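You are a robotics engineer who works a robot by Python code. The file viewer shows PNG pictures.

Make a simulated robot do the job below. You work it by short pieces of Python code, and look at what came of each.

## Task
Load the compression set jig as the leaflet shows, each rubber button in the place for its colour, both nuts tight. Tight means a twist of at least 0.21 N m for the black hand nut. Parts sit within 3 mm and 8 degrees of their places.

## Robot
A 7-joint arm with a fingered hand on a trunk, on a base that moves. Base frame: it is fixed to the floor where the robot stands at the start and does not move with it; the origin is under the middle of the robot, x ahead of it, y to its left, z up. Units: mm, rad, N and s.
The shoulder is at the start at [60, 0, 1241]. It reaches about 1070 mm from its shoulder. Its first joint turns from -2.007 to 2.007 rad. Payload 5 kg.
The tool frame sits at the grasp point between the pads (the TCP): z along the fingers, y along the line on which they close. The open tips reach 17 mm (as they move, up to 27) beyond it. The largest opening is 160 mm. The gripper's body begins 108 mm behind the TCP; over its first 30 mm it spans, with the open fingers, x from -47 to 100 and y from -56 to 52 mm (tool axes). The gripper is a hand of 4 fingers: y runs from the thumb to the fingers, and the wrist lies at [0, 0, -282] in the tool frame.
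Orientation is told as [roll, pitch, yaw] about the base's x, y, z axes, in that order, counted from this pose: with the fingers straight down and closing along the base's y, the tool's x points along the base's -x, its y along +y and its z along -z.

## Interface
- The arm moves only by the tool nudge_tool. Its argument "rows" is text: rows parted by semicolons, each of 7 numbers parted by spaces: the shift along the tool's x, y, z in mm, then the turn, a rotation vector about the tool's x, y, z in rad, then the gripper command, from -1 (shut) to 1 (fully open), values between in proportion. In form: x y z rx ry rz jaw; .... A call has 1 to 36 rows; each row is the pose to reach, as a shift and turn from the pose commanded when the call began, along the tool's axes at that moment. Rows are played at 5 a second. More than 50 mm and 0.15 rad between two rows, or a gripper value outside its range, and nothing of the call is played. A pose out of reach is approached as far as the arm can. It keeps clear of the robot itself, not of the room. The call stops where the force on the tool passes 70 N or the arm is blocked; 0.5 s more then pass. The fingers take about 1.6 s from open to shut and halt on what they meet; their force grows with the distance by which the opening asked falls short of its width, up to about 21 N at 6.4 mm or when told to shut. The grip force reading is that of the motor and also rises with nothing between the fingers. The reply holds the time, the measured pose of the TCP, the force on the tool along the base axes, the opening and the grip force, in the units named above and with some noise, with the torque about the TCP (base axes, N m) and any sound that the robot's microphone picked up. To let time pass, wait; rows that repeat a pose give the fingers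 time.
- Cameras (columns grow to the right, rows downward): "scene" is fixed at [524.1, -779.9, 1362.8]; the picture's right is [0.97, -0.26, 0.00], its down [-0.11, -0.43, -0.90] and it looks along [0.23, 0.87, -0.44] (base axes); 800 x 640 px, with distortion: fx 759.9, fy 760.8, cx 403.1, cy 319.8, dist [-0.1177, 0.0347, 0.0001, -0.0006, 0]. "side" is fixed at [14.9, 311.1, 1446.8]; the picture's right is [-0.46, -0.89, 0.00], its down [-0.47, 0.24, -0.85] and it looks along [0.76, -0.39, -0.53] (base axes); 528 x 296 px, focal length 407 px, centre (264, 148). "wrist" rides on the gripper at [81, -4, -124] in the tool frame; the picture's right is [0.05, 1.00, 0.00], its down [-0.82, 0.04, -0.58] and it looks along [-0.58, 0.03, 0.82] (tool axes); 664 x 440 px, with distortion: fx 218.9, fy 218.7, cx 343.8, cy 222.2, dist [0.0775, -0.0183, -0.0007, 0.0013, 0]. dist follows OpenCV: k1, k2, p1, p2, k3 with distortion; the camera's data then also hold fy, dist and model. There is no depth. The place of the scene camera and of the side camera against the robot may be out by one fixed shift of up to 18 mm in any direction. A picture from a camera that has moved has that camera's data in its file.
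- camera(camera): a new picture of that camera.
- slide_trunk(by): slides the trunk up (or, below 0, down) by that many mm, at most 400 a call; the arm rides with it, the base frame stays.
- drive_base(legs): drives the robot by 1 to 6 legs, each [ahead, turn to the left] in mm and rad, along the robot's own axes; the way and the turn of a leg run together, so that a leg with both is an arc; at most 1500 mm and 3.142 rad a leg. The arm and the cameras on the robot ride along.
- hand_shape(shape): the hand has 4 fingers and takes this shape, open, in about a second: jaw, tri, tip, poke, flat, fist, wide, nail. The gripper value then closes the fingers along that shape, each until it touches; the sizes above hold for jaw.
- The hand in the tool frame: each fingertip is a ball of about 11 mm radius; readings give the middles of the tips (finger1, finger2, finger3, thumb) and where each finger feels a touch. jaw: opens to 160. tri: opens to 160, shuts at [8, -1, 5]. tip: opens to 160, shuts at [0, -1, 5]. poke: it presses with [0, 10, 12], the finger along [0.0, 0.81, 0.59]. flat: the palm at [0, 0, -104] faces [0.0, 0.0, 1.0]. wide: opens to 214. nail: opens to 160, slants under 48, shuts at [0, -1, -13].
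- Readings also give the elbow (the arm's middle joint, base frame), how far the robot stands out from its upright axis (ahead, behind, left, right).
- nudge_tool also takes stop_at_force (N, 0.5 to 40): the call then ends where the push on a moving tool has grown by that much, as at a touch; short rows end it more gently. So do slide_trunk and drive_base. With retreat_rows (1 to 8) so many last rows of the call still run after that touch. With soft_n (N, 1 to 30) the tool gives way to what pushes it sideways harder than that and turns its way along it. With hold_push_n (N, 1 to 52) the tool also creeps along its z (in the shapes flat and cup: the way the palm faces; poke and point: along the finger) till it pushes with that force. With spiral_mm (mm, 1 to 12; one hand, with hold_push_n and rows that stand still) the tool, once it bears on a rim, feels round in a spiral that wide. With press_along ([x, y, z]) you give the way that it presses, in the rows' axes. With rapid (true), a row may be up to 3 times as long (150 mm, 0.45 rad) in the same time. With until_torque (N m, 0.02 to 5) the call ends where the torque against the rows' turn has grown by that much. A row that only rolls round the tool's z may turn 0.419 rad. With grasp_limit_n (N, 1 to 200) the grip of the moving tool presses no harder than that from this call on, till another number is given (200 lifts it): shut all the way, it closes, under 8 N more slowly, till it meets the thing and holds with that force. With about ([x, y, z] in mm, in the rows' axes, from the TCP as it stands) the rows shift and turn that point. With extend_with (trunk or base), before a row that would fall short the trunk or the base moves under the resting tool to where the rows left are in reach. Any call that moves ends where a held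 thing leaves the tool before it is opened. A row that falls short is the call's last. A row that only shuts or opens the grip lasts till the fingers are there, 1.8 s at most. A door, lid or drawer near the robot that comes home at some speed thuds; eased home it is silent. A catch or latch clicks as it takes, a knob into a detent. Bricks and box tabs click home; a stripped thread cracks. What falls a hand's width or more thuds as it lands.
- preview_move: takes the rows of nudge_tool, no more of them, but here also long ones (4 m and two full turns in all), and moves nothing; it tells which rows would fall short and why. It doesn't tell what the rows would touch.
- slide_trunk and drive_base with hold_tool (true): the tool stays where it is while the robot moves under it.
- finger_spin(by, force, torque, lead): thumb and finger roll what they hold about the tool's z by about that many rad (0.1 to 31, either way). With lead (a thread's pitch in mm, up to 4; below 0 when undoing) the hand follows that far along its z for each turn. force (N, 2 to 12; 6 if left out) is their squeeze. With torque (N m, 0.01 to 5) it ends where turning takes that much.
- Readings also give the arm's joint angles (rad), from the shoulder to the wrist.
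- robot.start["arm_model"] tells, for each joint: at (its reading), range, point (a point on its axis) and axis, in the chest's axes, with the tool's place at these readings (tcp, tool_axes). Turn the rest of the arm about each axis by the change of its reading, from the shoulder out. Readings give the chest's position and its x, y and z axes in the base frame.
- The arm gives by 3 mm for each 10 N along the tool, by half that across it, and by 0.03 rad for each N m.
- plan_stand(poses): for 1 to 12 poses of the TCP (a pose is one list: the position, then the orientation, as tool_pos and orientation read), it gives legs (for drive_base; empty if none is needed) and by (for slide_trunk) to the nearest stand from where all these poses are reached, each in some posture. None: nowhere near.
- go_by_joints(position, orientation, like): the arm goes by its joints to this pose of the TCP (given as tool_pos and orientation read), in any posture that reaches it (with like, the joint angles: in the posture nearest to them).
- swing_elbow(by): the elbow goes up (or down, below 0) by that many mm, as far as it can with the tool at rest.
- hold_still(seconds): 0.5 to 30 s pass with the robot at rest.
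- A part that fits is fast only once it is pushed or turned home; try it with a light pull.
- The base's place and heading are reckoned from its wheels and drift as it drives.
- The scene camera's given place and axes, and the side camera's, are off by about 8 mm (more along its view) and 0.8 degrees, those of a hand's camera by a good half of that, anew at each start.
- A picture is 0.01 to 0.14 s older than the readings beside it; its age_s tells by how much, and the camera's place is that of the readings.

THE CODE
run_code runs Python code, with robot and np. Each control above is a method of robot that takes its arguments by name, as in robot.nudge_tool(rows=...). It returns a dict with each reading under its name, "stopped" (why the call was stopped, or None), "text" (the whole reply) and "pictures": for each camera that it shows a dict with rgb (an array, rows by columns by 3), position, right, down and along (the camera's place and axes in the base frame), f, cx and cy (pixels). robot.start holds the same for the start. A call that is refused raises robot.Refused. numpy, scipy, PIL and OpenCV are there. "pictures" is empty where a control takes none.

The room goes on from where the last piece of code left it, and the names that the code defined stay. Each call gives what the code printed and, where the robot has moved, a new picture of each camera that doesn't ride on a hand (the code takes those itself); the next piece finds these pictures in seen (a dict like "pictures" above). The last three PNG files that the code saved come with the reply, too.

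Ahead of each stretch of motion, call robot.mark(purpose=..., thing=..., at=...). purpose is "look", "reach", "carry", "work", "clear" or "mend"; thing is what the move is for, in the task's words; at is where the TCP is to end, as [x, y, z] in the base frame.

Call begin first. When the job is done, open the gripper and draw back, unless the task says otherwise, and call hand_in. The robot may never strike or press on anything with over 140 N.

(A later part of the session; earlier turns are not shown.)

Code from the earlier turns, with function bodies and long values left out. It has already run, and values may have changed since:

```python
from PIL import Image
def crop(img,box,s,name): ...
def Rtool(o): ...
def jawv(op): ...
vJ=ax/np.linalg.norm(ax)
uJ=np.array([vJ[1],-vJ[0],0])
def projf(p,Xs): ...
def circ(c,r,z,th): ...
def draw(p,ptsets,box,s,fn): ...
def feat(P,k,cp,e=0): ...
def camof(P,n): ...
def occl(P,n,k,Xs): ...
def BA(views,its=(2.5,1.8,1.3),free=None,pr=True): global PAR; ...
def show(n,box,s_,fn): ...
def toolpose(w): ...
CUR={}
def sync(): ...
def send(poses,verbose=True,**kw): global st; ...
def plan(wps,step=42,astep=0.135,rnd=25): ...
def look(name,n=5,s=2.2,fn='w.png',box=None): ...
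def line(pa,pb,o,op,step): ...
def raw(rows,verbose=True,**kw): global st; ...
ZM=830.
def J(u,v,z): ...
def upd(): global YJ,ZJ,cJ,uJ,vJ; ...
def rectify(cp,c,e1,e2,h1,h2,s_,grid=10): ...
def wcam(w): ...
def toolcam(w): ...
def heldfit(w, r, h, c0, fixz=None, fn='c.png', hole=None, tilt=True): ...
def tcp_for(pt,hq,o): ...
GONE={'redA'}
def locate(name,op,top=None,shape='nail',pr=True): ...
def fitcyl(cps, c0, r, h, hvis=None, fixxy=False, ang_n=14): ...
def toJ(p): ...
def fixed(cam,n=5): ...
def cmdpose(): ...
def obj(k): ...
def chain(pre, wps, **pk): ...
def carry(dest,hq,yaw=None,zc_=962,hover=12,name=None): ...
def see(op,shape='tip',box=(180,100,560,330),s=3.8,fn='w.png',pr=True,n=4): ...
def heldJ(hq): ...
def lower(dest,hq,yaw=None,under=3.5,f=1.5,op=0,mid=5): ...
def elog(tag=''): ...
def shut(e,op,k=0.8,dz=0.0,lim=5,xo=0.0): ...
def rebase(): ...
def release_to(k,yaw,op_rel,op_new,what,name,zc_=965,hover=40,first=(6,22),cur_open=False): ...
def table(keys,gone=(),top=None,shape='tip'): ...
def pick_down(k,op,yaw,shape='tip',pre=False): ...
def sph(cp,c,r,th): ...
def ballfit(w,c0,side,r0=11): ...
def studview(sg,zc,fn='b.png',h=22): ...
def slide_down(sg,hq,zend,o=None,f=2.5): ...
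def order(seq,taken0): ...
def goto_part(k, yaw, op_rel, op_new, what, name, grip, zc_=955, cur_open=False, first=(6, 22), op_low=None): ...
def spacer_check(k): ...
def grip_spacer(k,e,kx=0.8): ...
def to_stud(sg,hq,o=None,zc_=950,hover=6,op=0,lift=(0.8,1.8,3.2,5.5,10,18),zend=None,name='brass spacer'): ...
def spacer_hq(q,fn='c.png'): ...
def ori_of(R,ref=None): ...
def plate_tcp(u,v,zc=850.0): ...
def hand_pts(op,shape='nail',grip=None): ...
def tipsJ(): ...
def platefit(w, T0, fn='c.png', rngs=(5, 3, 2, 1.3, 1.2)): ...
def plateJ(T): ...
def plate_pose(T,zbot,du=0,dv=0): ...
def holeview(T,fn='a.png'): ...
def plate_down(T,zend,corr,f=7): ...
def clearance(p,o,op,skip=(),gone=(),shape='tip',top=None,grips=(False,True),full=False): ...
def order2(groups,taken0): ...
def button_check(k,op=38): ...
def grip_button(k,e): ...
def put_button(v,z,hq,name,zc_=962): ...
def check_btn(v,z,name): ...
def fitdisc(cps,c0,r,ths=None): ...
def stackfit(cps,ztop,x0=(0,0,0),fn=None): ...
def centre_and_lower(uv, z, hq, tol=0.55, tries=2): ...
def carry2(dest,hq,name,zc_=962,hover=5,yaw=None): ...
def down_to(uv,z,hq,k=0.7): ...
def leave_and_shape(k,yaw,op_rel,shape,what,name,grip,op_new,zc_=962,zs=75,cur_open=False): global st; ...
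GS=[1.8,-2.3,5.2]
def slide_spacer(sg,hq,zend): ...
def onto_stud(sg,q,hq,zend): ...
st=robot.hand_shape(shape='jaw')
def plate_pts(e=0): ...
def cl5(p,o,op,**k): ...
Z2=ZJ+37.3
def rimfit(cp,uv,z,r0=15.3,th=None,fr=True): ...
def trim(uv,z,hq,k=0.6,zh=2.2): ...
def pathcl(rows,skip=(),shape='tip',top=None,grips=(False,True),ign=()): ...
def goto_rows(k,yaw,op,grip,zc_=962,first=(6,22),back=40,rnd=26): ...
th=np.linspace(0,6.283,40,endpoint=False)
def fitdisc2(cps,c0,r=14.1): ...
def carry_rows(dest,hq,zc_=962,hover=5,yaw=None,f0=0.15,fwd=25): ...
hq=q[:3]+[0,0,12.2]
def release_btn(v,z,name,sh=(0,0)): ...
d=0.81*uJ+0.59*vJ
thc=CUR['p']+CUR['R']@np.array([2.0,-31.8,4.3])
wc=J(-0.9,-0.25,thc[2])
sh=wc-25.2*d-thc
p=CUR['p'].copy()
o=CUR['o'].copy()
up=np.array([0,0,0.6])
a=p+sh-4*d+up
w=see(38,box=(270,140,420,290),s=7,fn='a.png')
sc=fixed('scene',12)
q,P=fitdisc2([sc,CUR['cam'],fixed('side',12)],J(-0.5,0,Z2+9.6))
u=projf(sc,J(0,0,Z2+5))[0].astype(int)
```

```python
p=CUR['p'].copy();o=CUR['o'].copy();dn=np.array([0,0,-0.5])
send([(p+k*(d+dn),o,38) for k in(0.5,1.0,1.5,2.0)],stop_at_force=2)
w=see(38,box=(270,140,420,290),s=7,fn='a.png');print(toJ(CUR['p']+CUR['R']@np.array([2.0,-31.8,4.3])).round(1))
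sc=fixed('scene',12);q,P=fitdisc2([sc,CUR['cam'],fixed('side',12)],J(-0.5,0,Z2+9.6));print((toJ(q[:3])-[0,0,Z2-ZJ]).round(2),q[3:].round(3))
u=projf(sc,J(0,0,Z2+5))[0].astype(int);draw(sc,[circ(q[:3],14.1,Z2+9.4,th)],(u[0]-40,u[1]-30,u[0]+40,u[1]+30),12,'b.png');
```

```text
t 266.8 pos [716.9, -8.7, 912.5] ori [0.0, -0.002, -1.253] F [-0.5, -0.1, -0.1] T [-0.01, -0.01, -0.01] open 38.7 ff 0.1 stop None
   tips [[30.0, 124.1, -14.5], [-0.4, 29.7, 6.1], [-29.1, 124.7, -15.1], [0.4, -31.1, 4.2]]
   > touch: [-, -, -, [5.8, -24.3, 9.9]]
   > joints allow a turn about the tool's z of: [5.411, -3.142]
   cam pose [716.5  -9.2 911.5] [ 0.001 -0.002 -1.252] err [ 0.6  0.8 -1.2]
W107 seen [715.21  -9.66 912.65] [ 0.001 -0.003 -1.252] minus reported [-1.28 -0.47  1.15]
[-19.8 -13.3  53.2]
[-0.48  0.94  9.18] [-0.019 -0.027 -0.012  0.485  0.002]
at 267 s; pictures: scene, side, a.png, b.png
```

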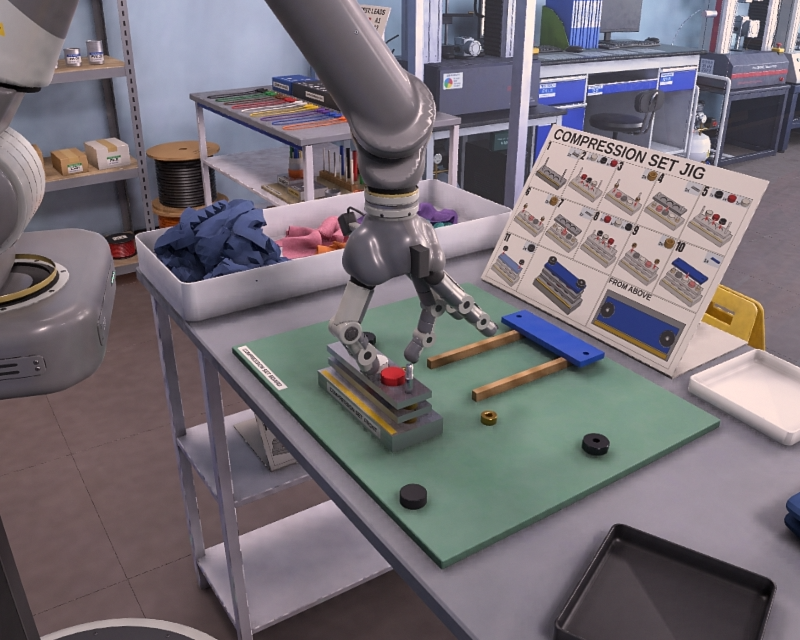

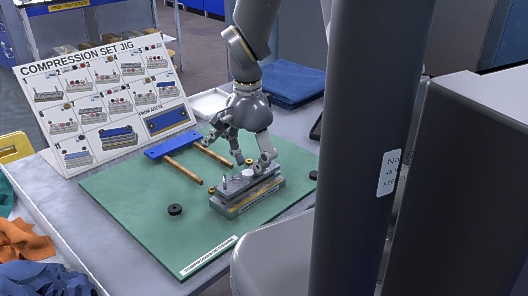

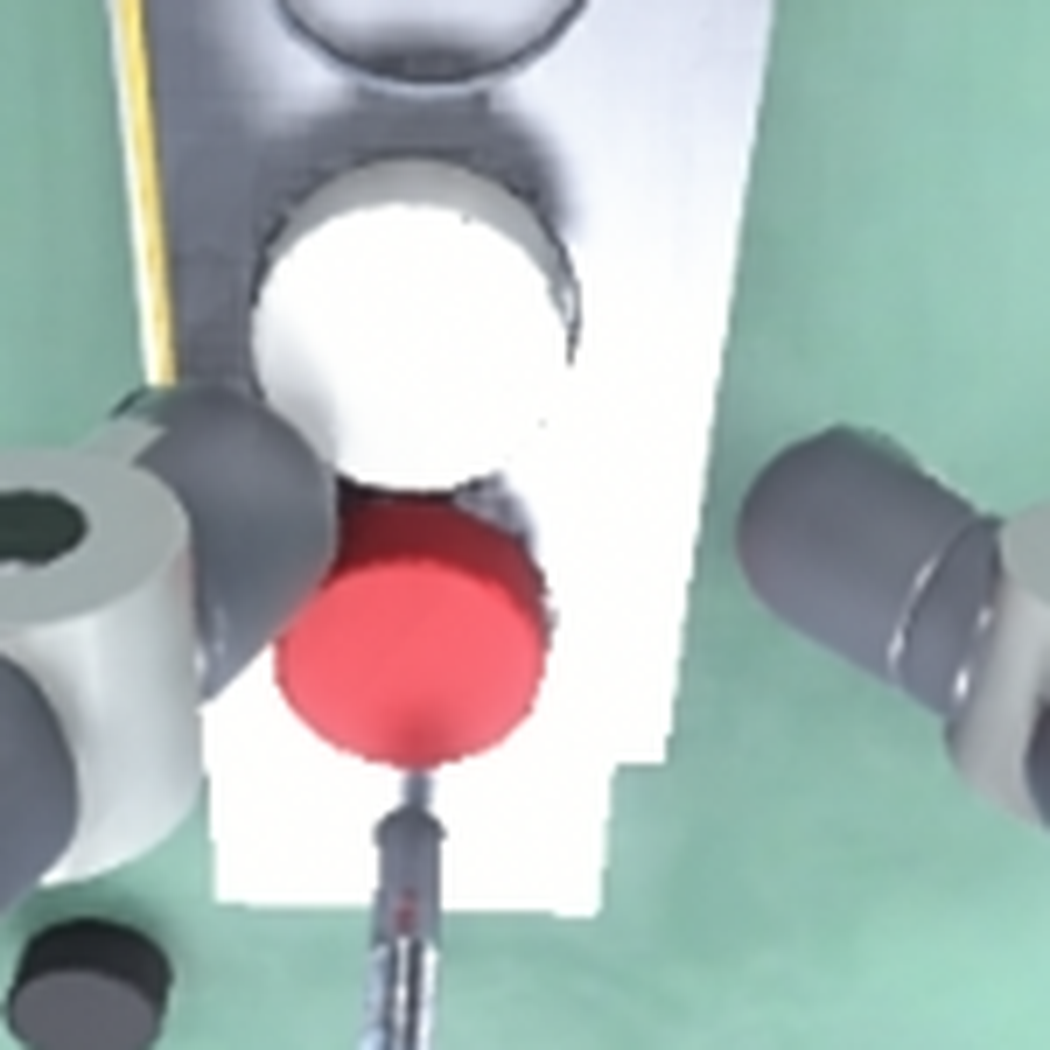

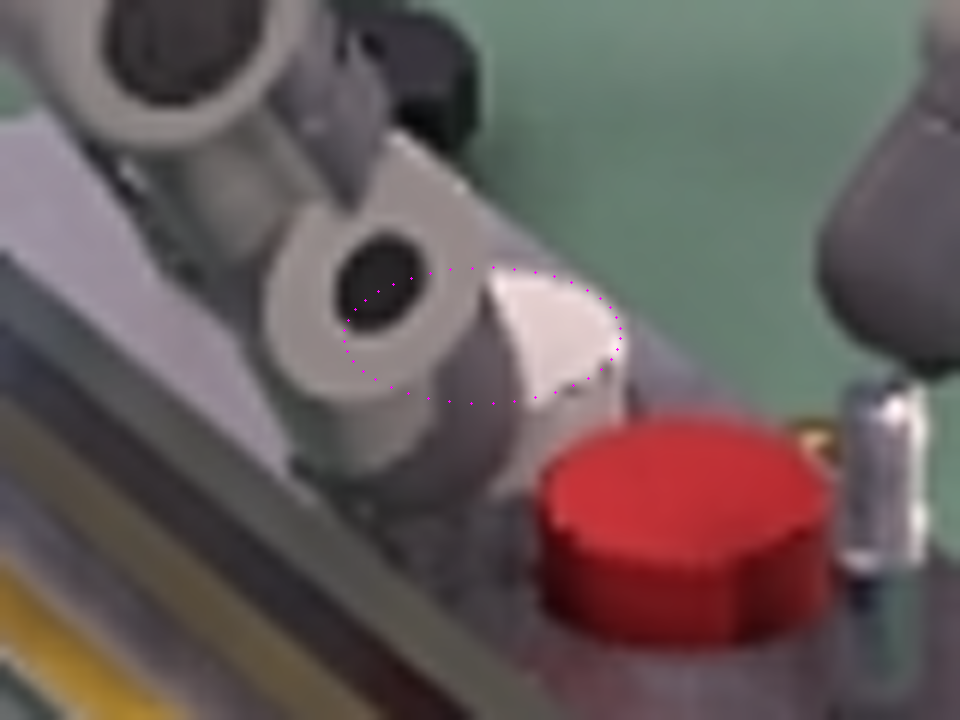

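```python
GB=[1.0,-1.0,19.5]
t,rows=goto_rows('blackC',-1.25,38,GB,zc_=960)
rows[0]=(rows[0][0]-1.2*d,rows[0][1],38);rows[1]=(rows[1][0]-1.0*d,rows[1][1],38)
m=pathcl(rows,skip=('blackC',),top=Z2+9.5)
if m>=6:
    robot.mark(purpose='reach',thing='black rubber button',at=t.round(1).tolist());send(rows);e=button_check('blackC')
    sc=fixed('scene',12);sd=fixed('side',12)
    for v in(0,-37):
        q,P=fitdisc2([sc,sd],J(-0.5,v,Z2+9.4));print((toJ(q[:3])-[0,v,Z2-ZJ]).round(2),q[3:].round(3))
    crop(sc['rgb'],(320,320,440,410),9,'b.png')
```

```text
0:stack 1 | 1:stack 17 | 2:stack 37 | 3:stud-1 23 | 4:stud-1 19 | 5:stud-1 49 | 6:stack 42 | 7:jig 49 | 8:jig 44 | 9:jig 43 | 10:jig 42 | 11:jig 42 | 12:jig 42 | 13:jig 42 | 14:jig 42
t 270.1 pos [697.6, -181.1, 850.1] ori [0.0, -0.002, -1.255] F [0.5, 0.2, 0.2] T [0.03, -0.02, 0.03] open 36.4 ff 0.1 stop None
   tips [[30.0, 124.1, -14.5], [-0.4, 29.7, 6.1], [-29.1, 124.7, -15.1], [0.2, -31.5, 4.8]]
   > joints allow a turn about the tool's z of: [5.585, -2.793]
   cam pose [ 696.3 -182.6  849.9] [ 0.    -0.    -1.254] err [ 0.8 -0.8  0.4]
W108 seen [ 695.77 -182.48  850.05] [ 0.    -0.001 -1.252] minus reported [-0.51  0.15  0.17]
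part in tool frame [ 1.74 -1.06 20.05]
[0.01 0.74 9.21] [-0.005 -0.022  0.394  0.142]
[0.03 0.82 8.96] [0.056 0.03  0.037 0.19 ]
at 270 s; pictures: scene, side, a.png, b.png
```

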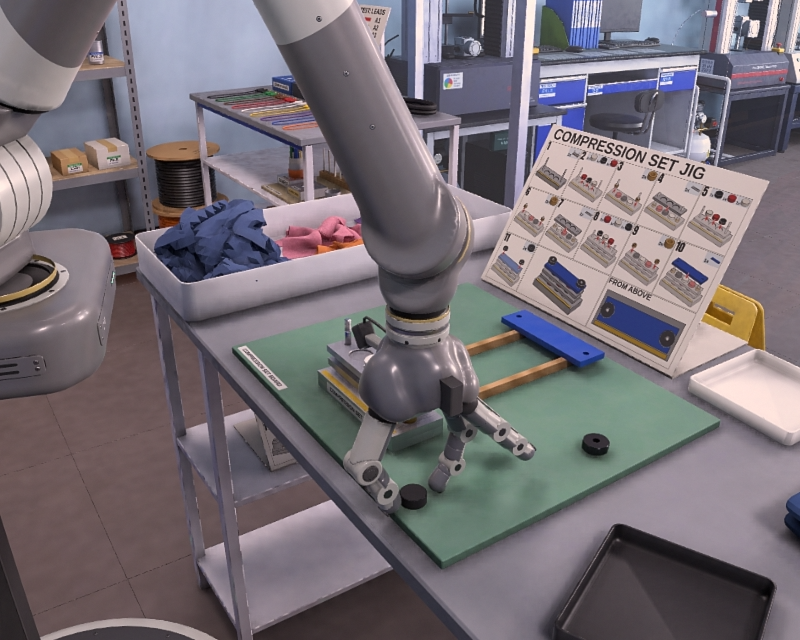

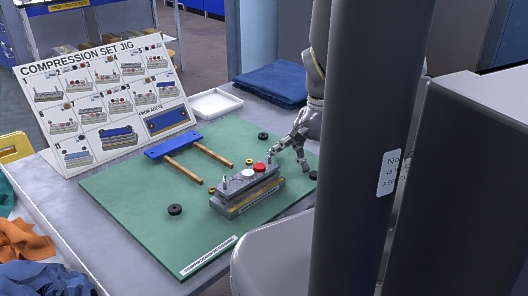

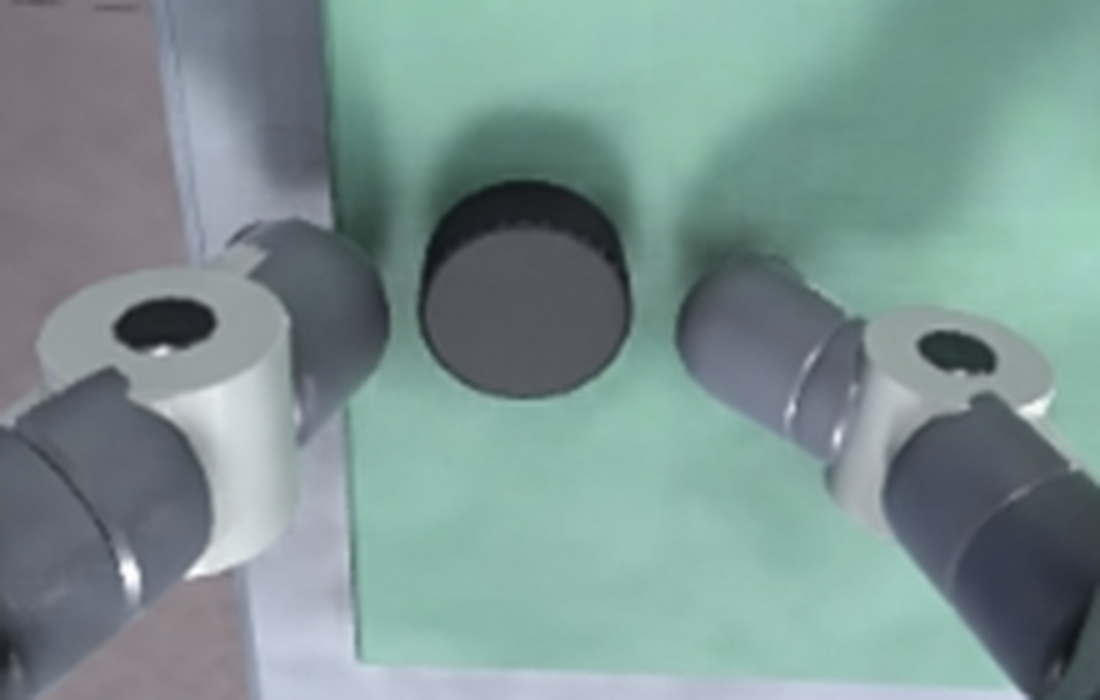

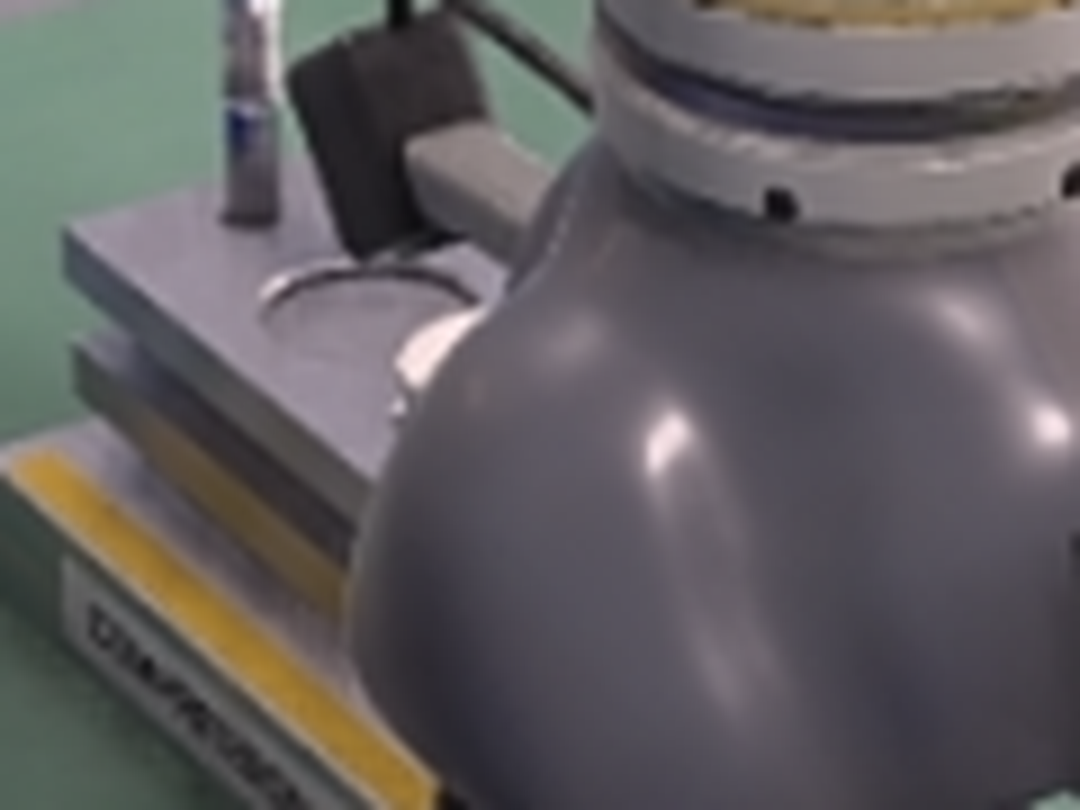

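```python
raw('0 0 0 0 0 0 -1',grasp_limit_n=5);GONE.add('blackC')
w=see(25,box=(240,150,460,290),s=5,fn=None);q=heldfit(w,14.1,12.2,[1.5,-0.8,CUR['p'][2]-ZM-12.2],fn=None,tilt=False,fixz=0.05);print(q);hq=q[0][:3]+[0,0,12.2]
t,rows=carry_rows(J(-0.5,36.9,Z2),hq,zc_=964,fwd=15);m=pathcl(rows,top=Z2)
if 19<st['opening']<28 and m>5:
    robot.mark(purpose='carry',thing='black rubber button',at=t.round(1).tolist());send(rows)
    w=see(25,fn='w.png');q=heldfit(w,14.1,12.2,[hq[0],hq[1],hq[2]-12.2],fn=None,tilt=False,fixz=0.05)[0];print('hover',heldJ(hq).round(2),'in hand',q[:3]);elog();stackfit([CUR['cam']],Z2)
```

```text
t 271.4 pos [697.3, -180.9, 851.0] ori [0.0, -0.002, -1.253] F [0.1, -0.5, -0.1] T [0.0, -0.01, 0.02] open 25.1 ff 4.2 stop None
   tips [[30.3, 111.6, -4.3], [0.5, 22.7, 5.6], [-29.6, 114.6, -6.7], [-0.1, -24.3, 3.7]]
   > mean force: [-0.29, -0.44, -0.22]
   > touch: [-, [1.3, 14.9, 6.9], -, [-0.2, -14.7, 5.8]]
   > joints allow a turn about the tool's z of: [5.585, -2.793]
   cam pose [ 696.9 -181.2  850.3] [ 0.001 -0.002 -1.251]
W109 seen [ 696.06 -181.47  850.79] [-0.001 -0.003 -1.25 ] minus reported [-0.87 -0.31  0.45]
(array([0.837, 0.754, 8.575, 0.   , 0.001]), np.float64(0.4055776641950556), np.int64(46))
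0:jig 42 | 1:jig 43 | 2:stack 47 | 3:stack 53 | 4:stud-1 60 | 5:stud-1 40 | 6:stud-1 21 | 7:stud-1 37 | 8:stud1 55 | 9:stud1 26 | 10:stud1 24 | 11:stack 19 | 12:stack 14 | 13:stack 11 | 14:stack 10 | 15:stack 9
t 274.8 pos [686.8, 36.6, 919.5] ori [0.0, -0.002, -1.255] F [-0.1, 0.0, 0.7] T [0.01, 0.0, 0.02] open 25.3 ff 5.4 stop None
   tips [[29.2, 105.2, 0.6], [0.5, 22.7, 5.6], [-30.0, 100.7, 1.0], [-0.1, -24.3, 3.7]]
   > touch: [-, [1.4, 14.4, 7.6], -, [-0.1, -13.7, 6.0]]
   > joints allow a turn about the tool's z of: [5.236, -3.316]
   cam pose [685.9  36.3 919.7] [ 0.001 -0.005 -1.253] err [-0.4  1.3  1.5]
W110 seen [685.55  36.25 919.4 ] [-0.001 -0.004 -1.253] minus reported [-0.39 -0.03 -0.27]
hover [-0.83 38.27 43.54] in hand [0.716 0.722 8.553]
 cmd [686.7  35.6 919.7] seen-cmd [-1.14  0.7  -0.28] [-0.005 -0.001 -0.006] tool_pos-cmd [ 0.1  1.  -0.2]
plate on the studs: du,dv,yaw,dz [-0.542  0.799  0.002  1.247]
at 275 s; pictures: scene, side, w.png
```

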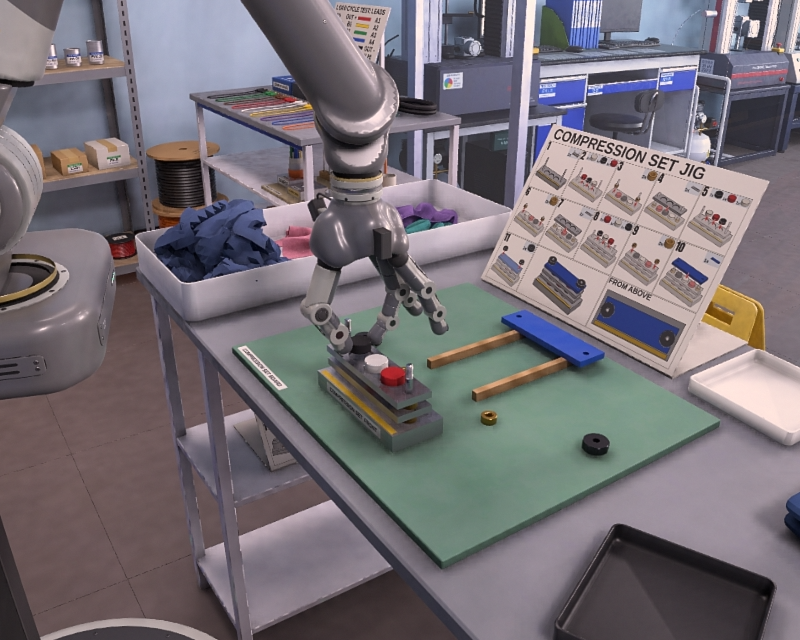

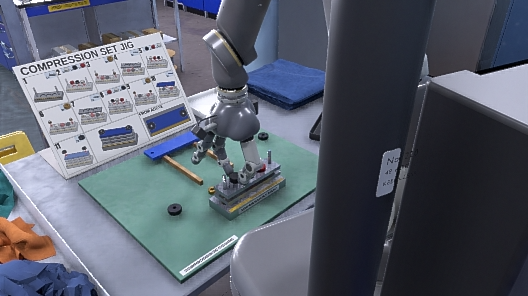

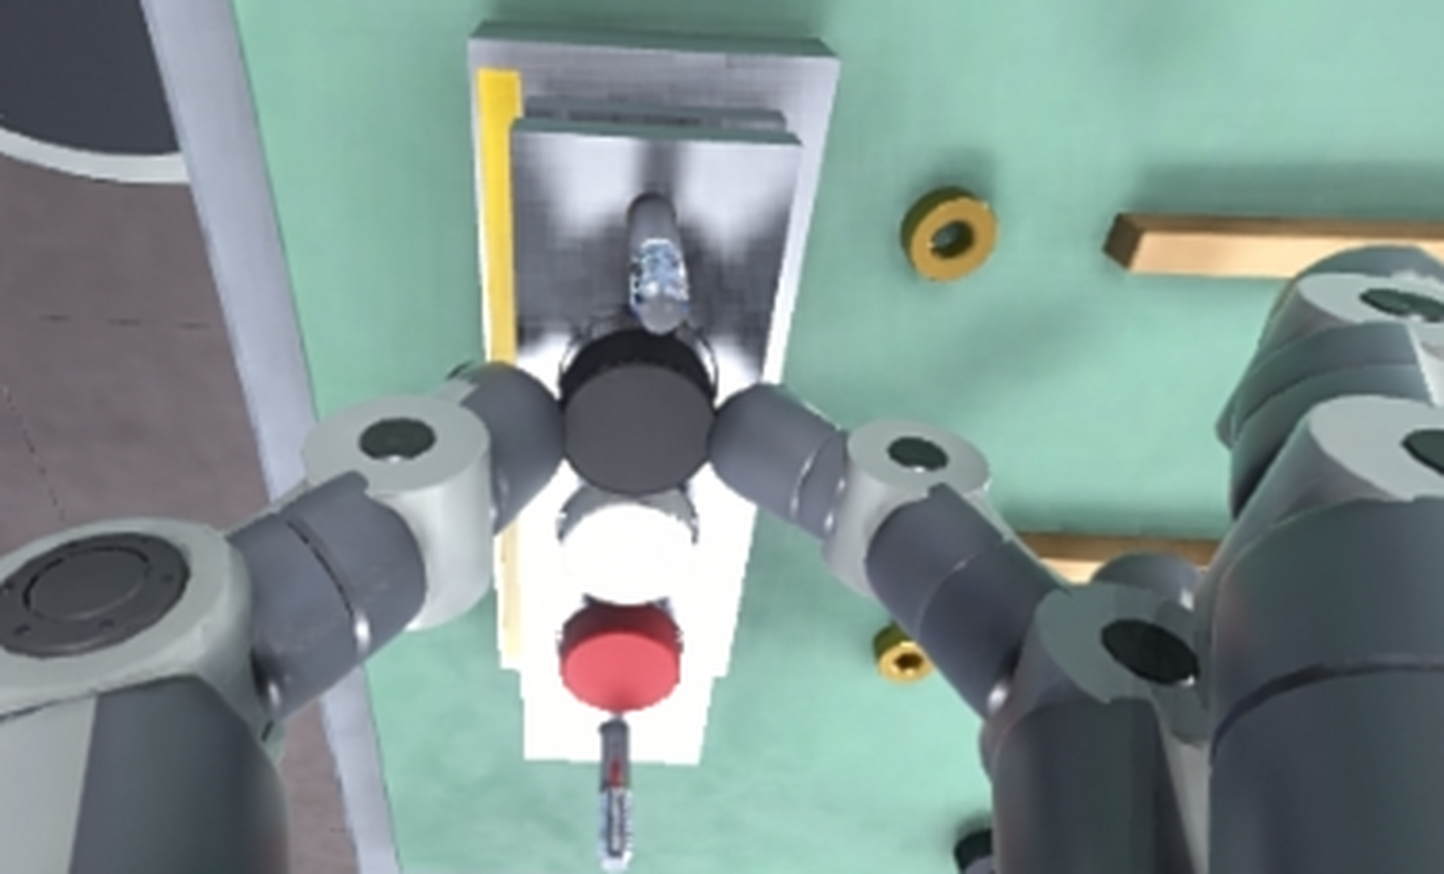

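```python
hq=q[:3]+[0,0,12.2]
er=trim((-0.55,37.1),Z2,hq,k=0.3,zh=2.5)
if np.hypot(*er)<1.3: er=down_to((-0.55,37.1),Z2,hq,k=0.35)
```

```text
trimmed to [-0.72 38.25 39.2 ] wanted (-0.55, 37.1)
True [-0.2, 0.1, 0.1] at touch [-0.56 36.85 36.33] wanted (-0.55, 37.1) 37.3
in hand [0.525 0.743 8.555]
at 277 s; pictures: scene, side, w.png
```

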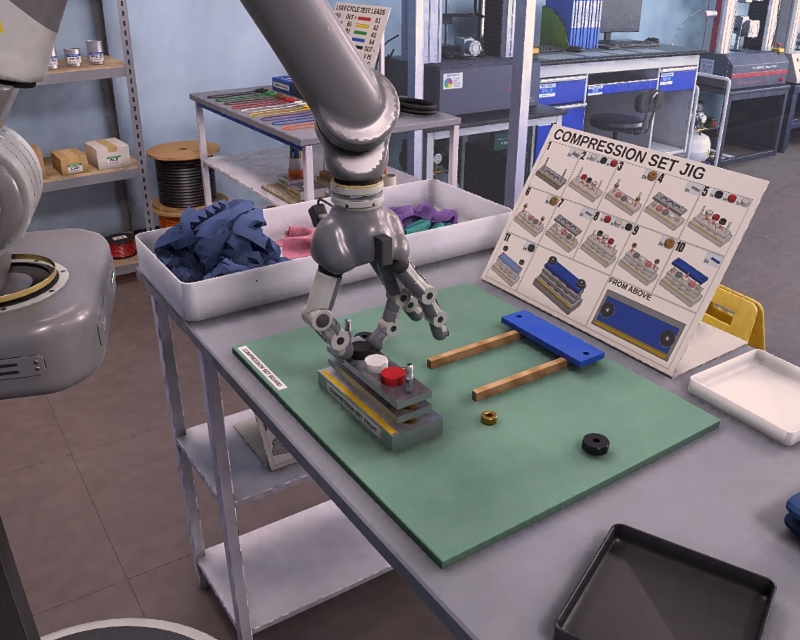

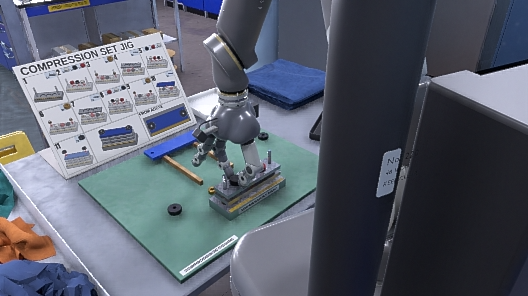

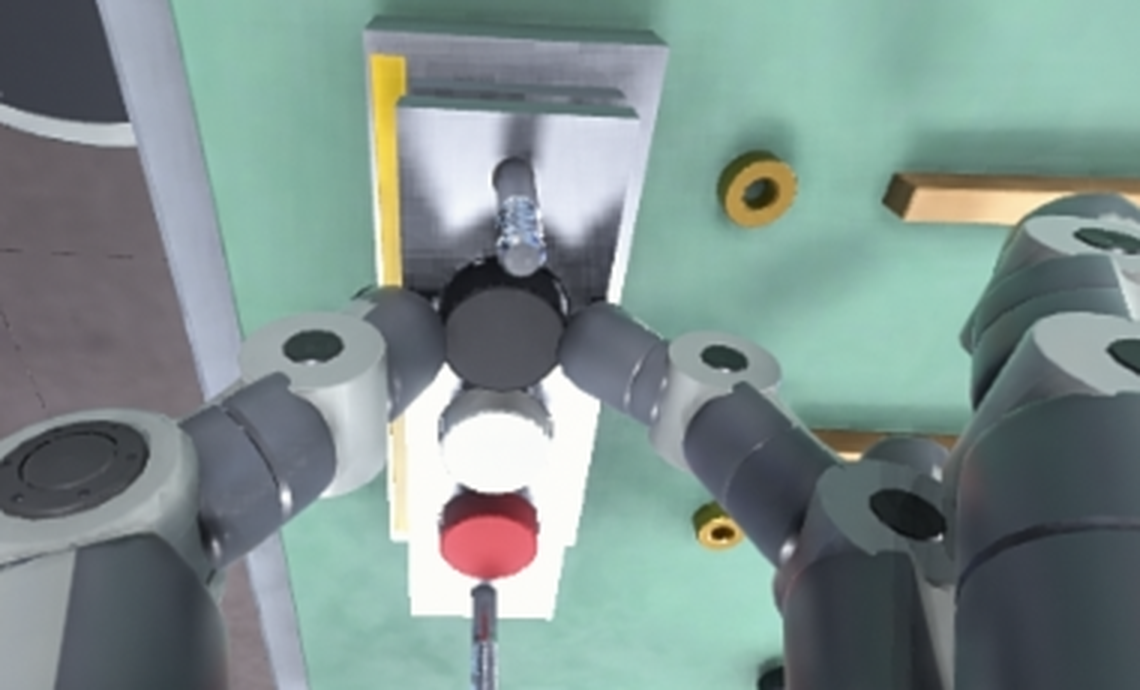

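```python
release_btn(37,Z2,'black rubber button')
for k,ysn in(('sp4',np.arange(0.15,0.46,0.05)),('sp5',np.r_[np.arange(-0.95,-0.6,0.05),np.arange(0.2,0.56,0.05)])):
    for y in ysn:
        t=obj(k)-Rtool([0,0,y])@np.array(GS);print(k,round(y,2),cl5(t,y,30,skip=(k,),top=Z2+10,shape='nail'))
```

```text
[-0.41  0.77 10.13] [ 0.023  0.049 -0.004  0.267 -0.045]
sp4 0.15 [(-14.2, 'nutA'), (2.0, 'stud1'), (19.2, 'jig'), (22.0, 'stack')]
sp4 0.2 [(-9.3, 'nutA'), (2.6, 'stud1'), (21.8, 'jig'), (22.0, 'stack')]
sp4 0.25 [(-4.0, 'nutA'), (3.4, 'stud1'), (21.9, 'stack'), (24.4, 'jig')]
sp4 0.3 [(1.3, 'nutA'), (4.4, 'stud1'), (21.9, 'stack'), (27.0, 'jig')]
sp4 0.35 [(1.7, 'nutA'), (5.7, 'stud1'), (21.9, 'stack'), (28.4, 'jig')]
sp4 0.4 [(-3.6, 'nutA'), (7.1, 'stud1'), (21.9, 'stack'), (26.3, 'jig')]
sp4 0.45 [(-8.9, 'nutA'), (8.8, 'stud1'), (20.0, 'stack'), (24.1, 'jig')]
sp5 -0.95 [(-7.1, 'rail-1'), (16.8, 'jig'), (22.2, 'stack'), (34.9, 'p3')]
sp5 -0.9 [(-3.1, 'rail-1'), (19.4, 'jig'), (25.7, 'stack'), (34.4, 'p3')]
sp5 -0.85 [(0.9, 'rail-1'), (22.0, 'jig'), (29.1, 'stack'), (35.0, 'p3')]
sp5 -0.8 [(4.8, 'rail-1'), (24.6, 'jig'), (32.2, 'stack'), (36.1, 'p3')]
sp5 -0.75 [(0.6, 'rail-1'), (27.2, 'jig'), (35.3, 'stack'), (37.6, 'p3')]
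sp5 -0.7 [(-4.7, 'rail-1'), (29.8, 'jig'), (37.3, 'stack'), (39.3, 'p3')]
sp5 -0.65 [(-6.5, 'rail-1'), (32.5, 'jig'), (35.7, 'stack'), (37.9, 'rail1')]
sp5 0.2 [(2.3, 'rail-1'), (5.0, 'sp4'), (11.3, 'stud-1'), (11.6, 'rail1')]
sp5 0.25 [(3.2, 'sp4'), (3.3, 'rail-1'), (9.4, 'rail1'), (12.9, 'stud-1')]
sp5 0.3 [(3.1, 'sp4'), (4.6, 'rail-1'), (7.6, 'rail1'), (14.9, 'stud-1')]
sp5 0.35 [(4.7, 'sp4'), (6.0, 'rail-1'), (6.0, 'rail1'), (17.3, 'stud-1')]
sp5 0.4 [(4.8, 'rail1'), (7.5, 'rail-1'), (7.8, 'sp4'), (16.2, 'jig')]
sp5 0.45 [(3.9, 'rail1'), (9.1, 'rail-1'), (10.1, 'jig'), (12.2, 'sp4')]
sp5 0.5 [(4.1, 'jig'), (4.1, 'rail1'), (10.8, 'rail-1'), (16.1, 'stack')]
sp5 0.55 [(-1.7, 'jig'), (7.0, 'rail1'), (10.3, 'stack'), (12.4, 'rail-1')]
at 279 s; pictures: scene, side, a.png, b.png
```

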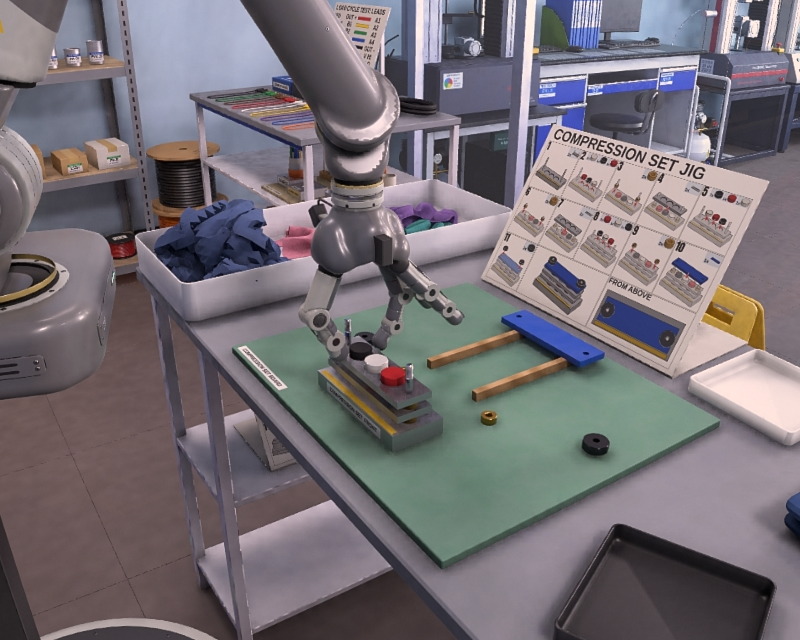

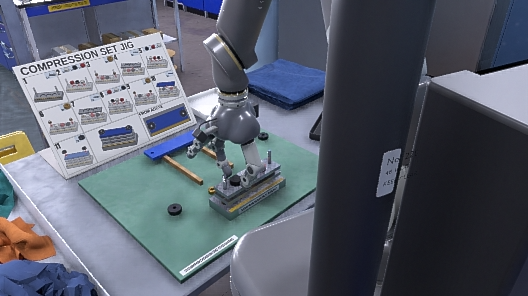

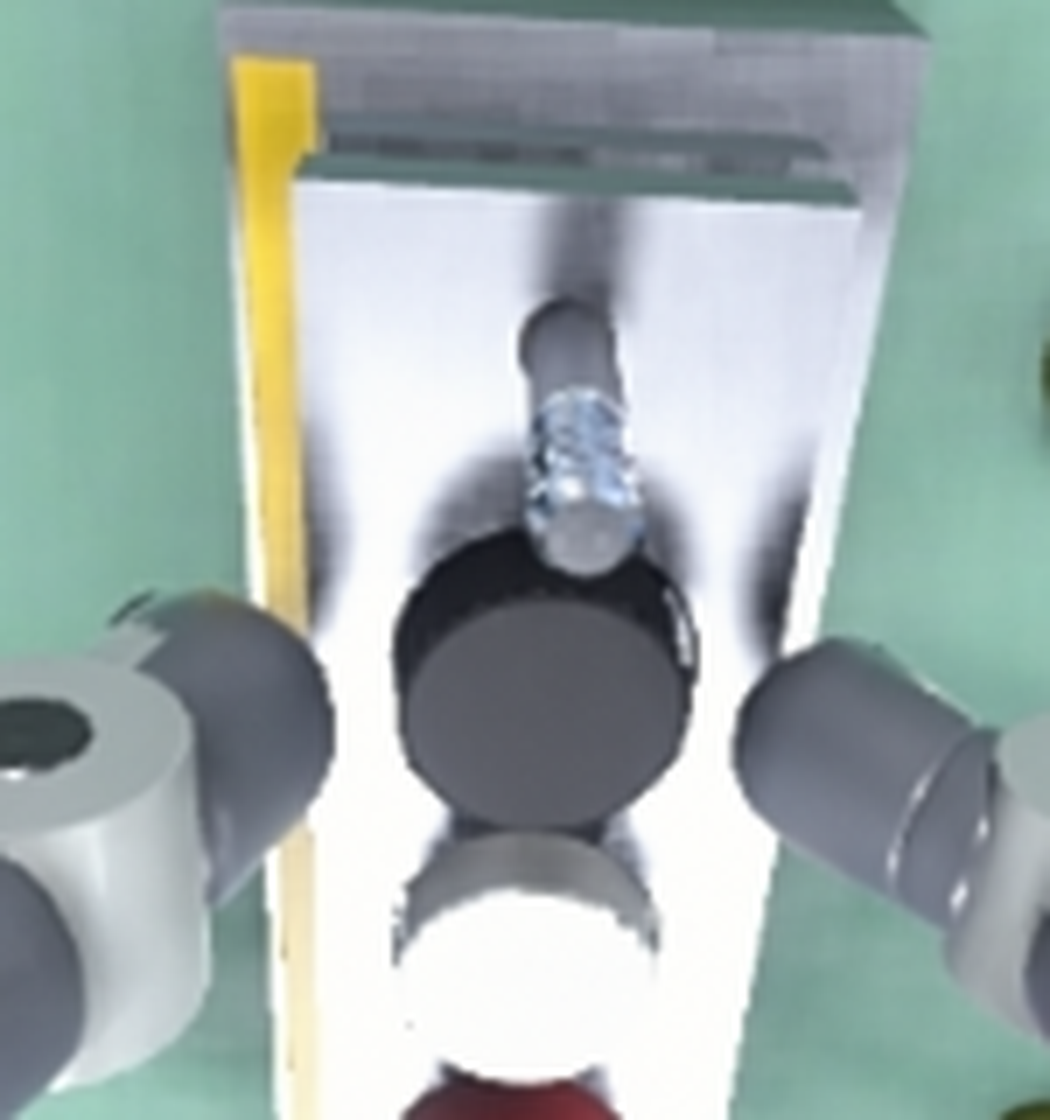

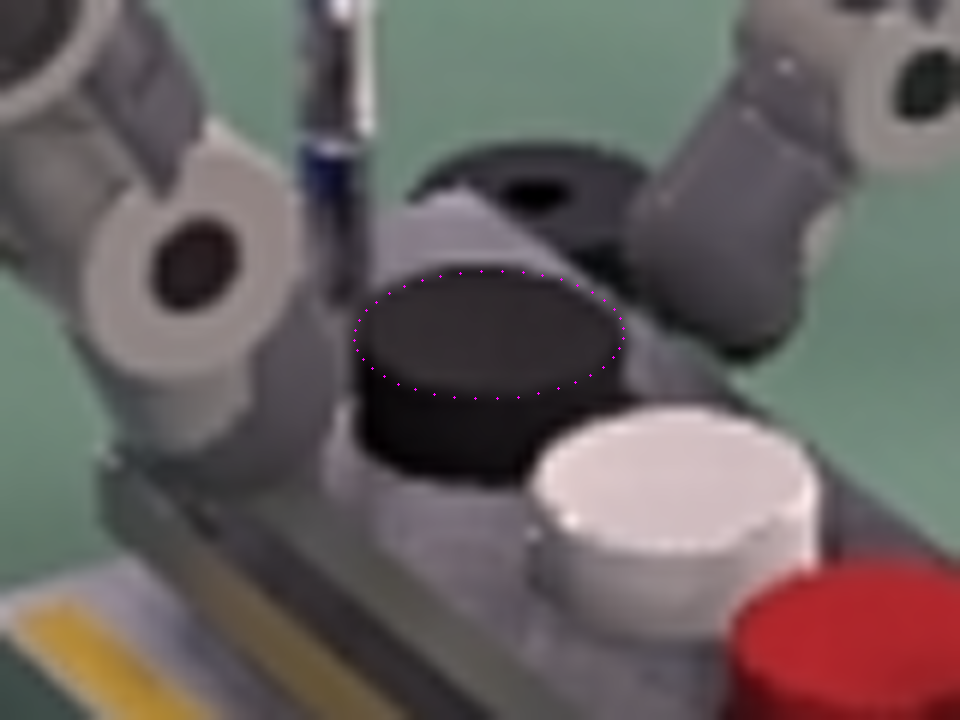

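```python
sc=fixed('scene',30);sd=fixed('side',30);wv=CUR['cam']
def gam(cp,g=0.5):
    c=dict(cp);c['rgb']=(255*(cp['rgb'].astype(float)/255)**g).astype(np.uint8);return c
for cams in([sc,wv],[gam(sc),gam(wv)],[gam(sc),gam(sd),gam(wv)]):
    q,P=fitdisc2(cams,J(-0.5,37.3,Z2+9.6));print((toJ(q[:3])-[0,37,Z2-ZJ]).round(2),q[3:].round(3))
ims=[]
for cp,r_,s_ in((gam(sc),18,15),(gam(sd),10,27),(gam(wv),30,9)):
    u=projf(cp,J(0,37,Z2+7))[0].astype(int);ims.append(draw(cp,[P],(u[0]-r_,u[1]-r_,u[0]+r_,u[1]+r_),s_,None))
Image.fromarray(np.hstack(ims)).save('a.png')
ims=[]
for cp,r_,s_ in((gam(sc),18,15),(gam(sd),10,27),(gam(wv),30,9)):
    u=projf(cp,J(0,37,Z2+7))[0].astype(int);ims.append(draw(cp,[circ(J(-0.8,37.5,0),14.1,Z2+9.3,th)],(u[0]-r_,u[1]-r_,u[0]+r_,u[1]+r_),s_,None))
Image.fromarray(np.hstack(ims)).save('b.png')
```

```text
[-0.45  0.04 10.39] [ 0.041  0.05   0.003 -0.135]
[-0.51  0.05 10.39] [ 0.032  0.035  0.023 -0.213]
[-0.48  0.03 10.34] [ 0.045  0.046 -0.032  0.169 -0.115]
at 279 s; pictures: a.png, b.png
```

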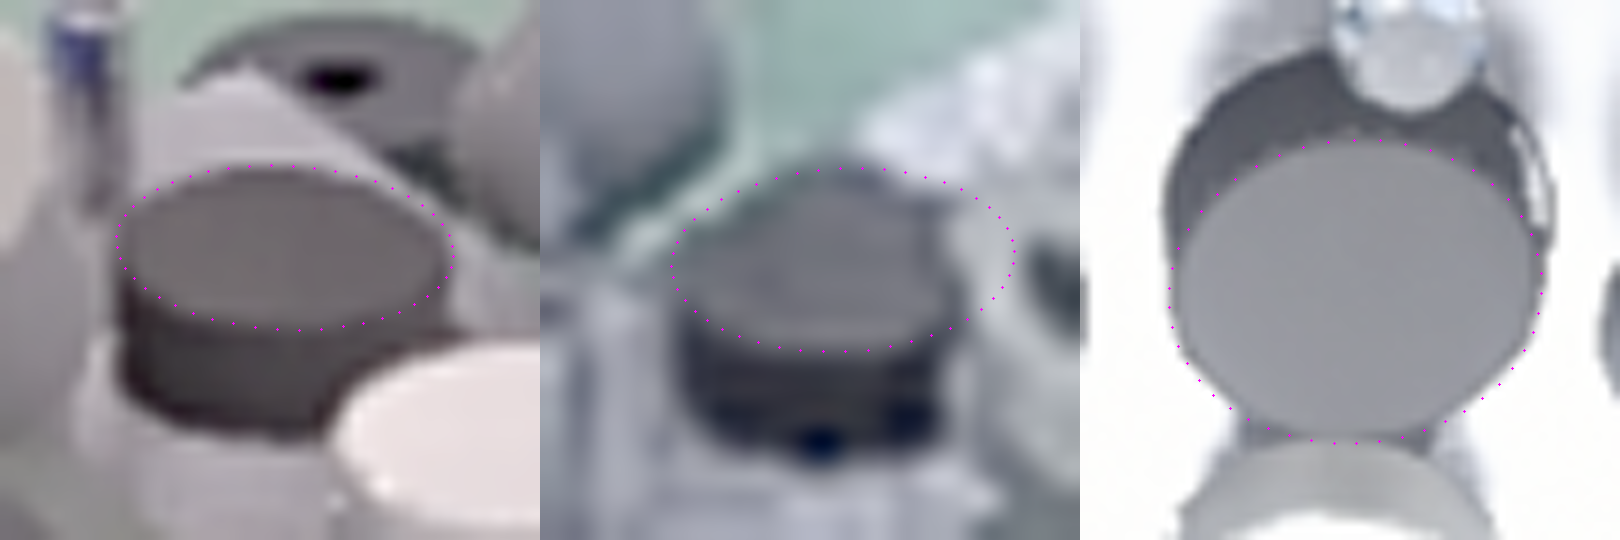

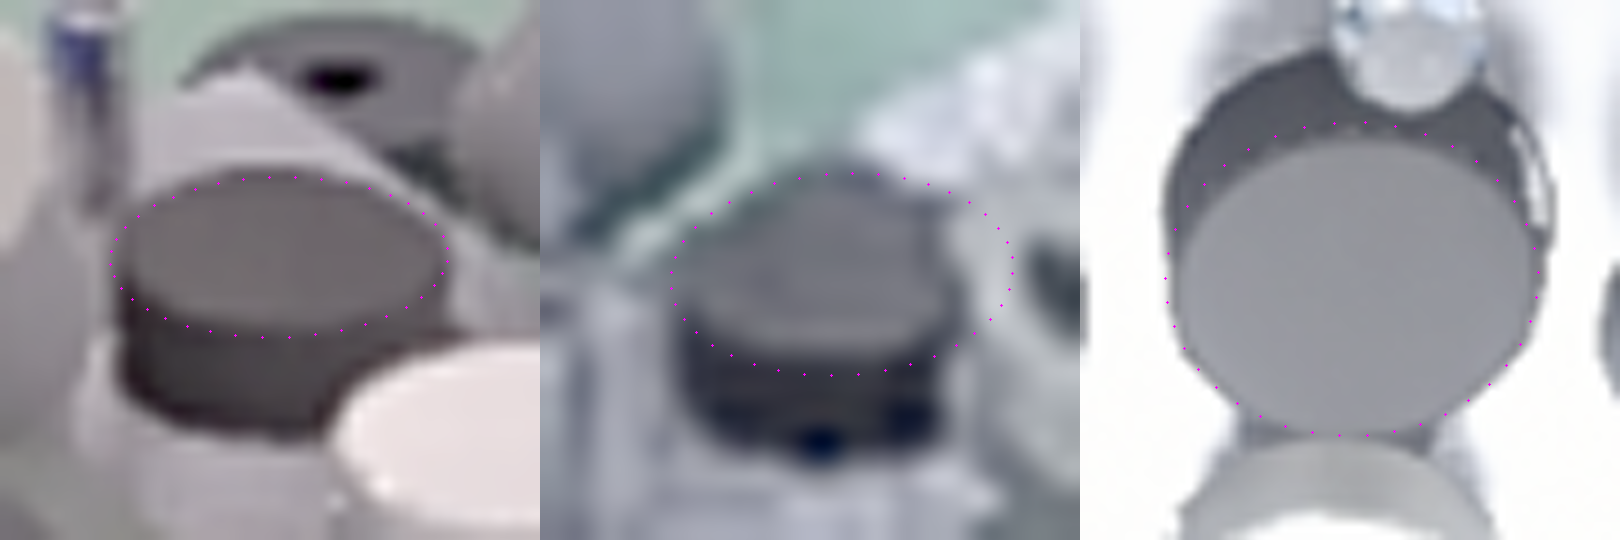

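```python
d=0.72*uJ-0.69*vJ
thc=CUR['p']+CUR['R']@np.array([2.0,-31.8,4.3]);print(toJ(thc).round(1))
goal=J(-0.48,37.03,ZJ+53.3)-23.0*d;sh=goal-thc
p=CUR['p'].copy();o=CUR['o'].copy();up=np.array([0,0,0.5])
robot.mark(purpose='mend',thing='black rubber button',at=(p+sh).round(1).tolist())
a=p+sh-5*d+2*up
send([(p+0.25*(a-p)+up,o,38),(p+0.65*(a-p)+up*0.5,o,38),(a,o,38)]+[(p+sh+k*(d-0.4*up),o,38) for k in(-3.4,-2.1,-1.1,-0.4,0,0.2)],stop_at_force=2.5)
w=see(38,box=(270,140,420,290),s=7,fn='a.png');print(toJ(CUR['p']+CUR['R']@np.array([2.0,-31.8,4.3])).round(1),toJ(goal).round(1))
sc=fixed('scene',20);q,P=fitdisc2([gam(sc),gam(CUR['cam'])],J(-0.3,37,Z2+9.8));print((toJ(q[:3])-[0,37,Z2-ZJ]).round(2),q[3:].round(3))
u=projf(sc,J(0,37,Z2+5))[0].astype(int);draw(gam(sc),[circ(q[:3],14.1,Z2+9.3,th)],(u[0]-40,u[1]-30,u[0]+40,u[1]+30),12,'b.png');
```

```text
[-33.   38.4  52.6]
t 281.1 pos [698.0, 54.8, 915.3] ori [0.0, -0.002, -1.255] F [-0.4, 1.2, 0.6] T [0.0, 0.02, -0.02] open 39.9 ff 0.0 stop None
   tips [[29.7, 123.2, -14.2], [-0.5, 28.8, 6.3], [-29.6, 124.6, -15.8], [-0.2, -31.7, 4.4]]
   > touch: [-, -, -, [-5.9, -25.3, 11.4]]
   > joints allow a turn about the tool's z of: [5.236, -3.316]
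   cam pose [696.2  54.2 913.6] [ 0.001 -0.002 -1.255] err [-0.8  0.3  1. ]
W114 seen [696.45  54.1  913.87] [-0.    -0.003 -1.253] minus reported [ 0.21 -0.07  0.24]
[-17.4  53.2  54.5] [-17.   52.9  53.3]
[ 0.09 -1.2   9.26] [ 0.02  -0.013 -0.057 -0.024]
at 281 s; pictures: scene, side, a.png, b.png
```

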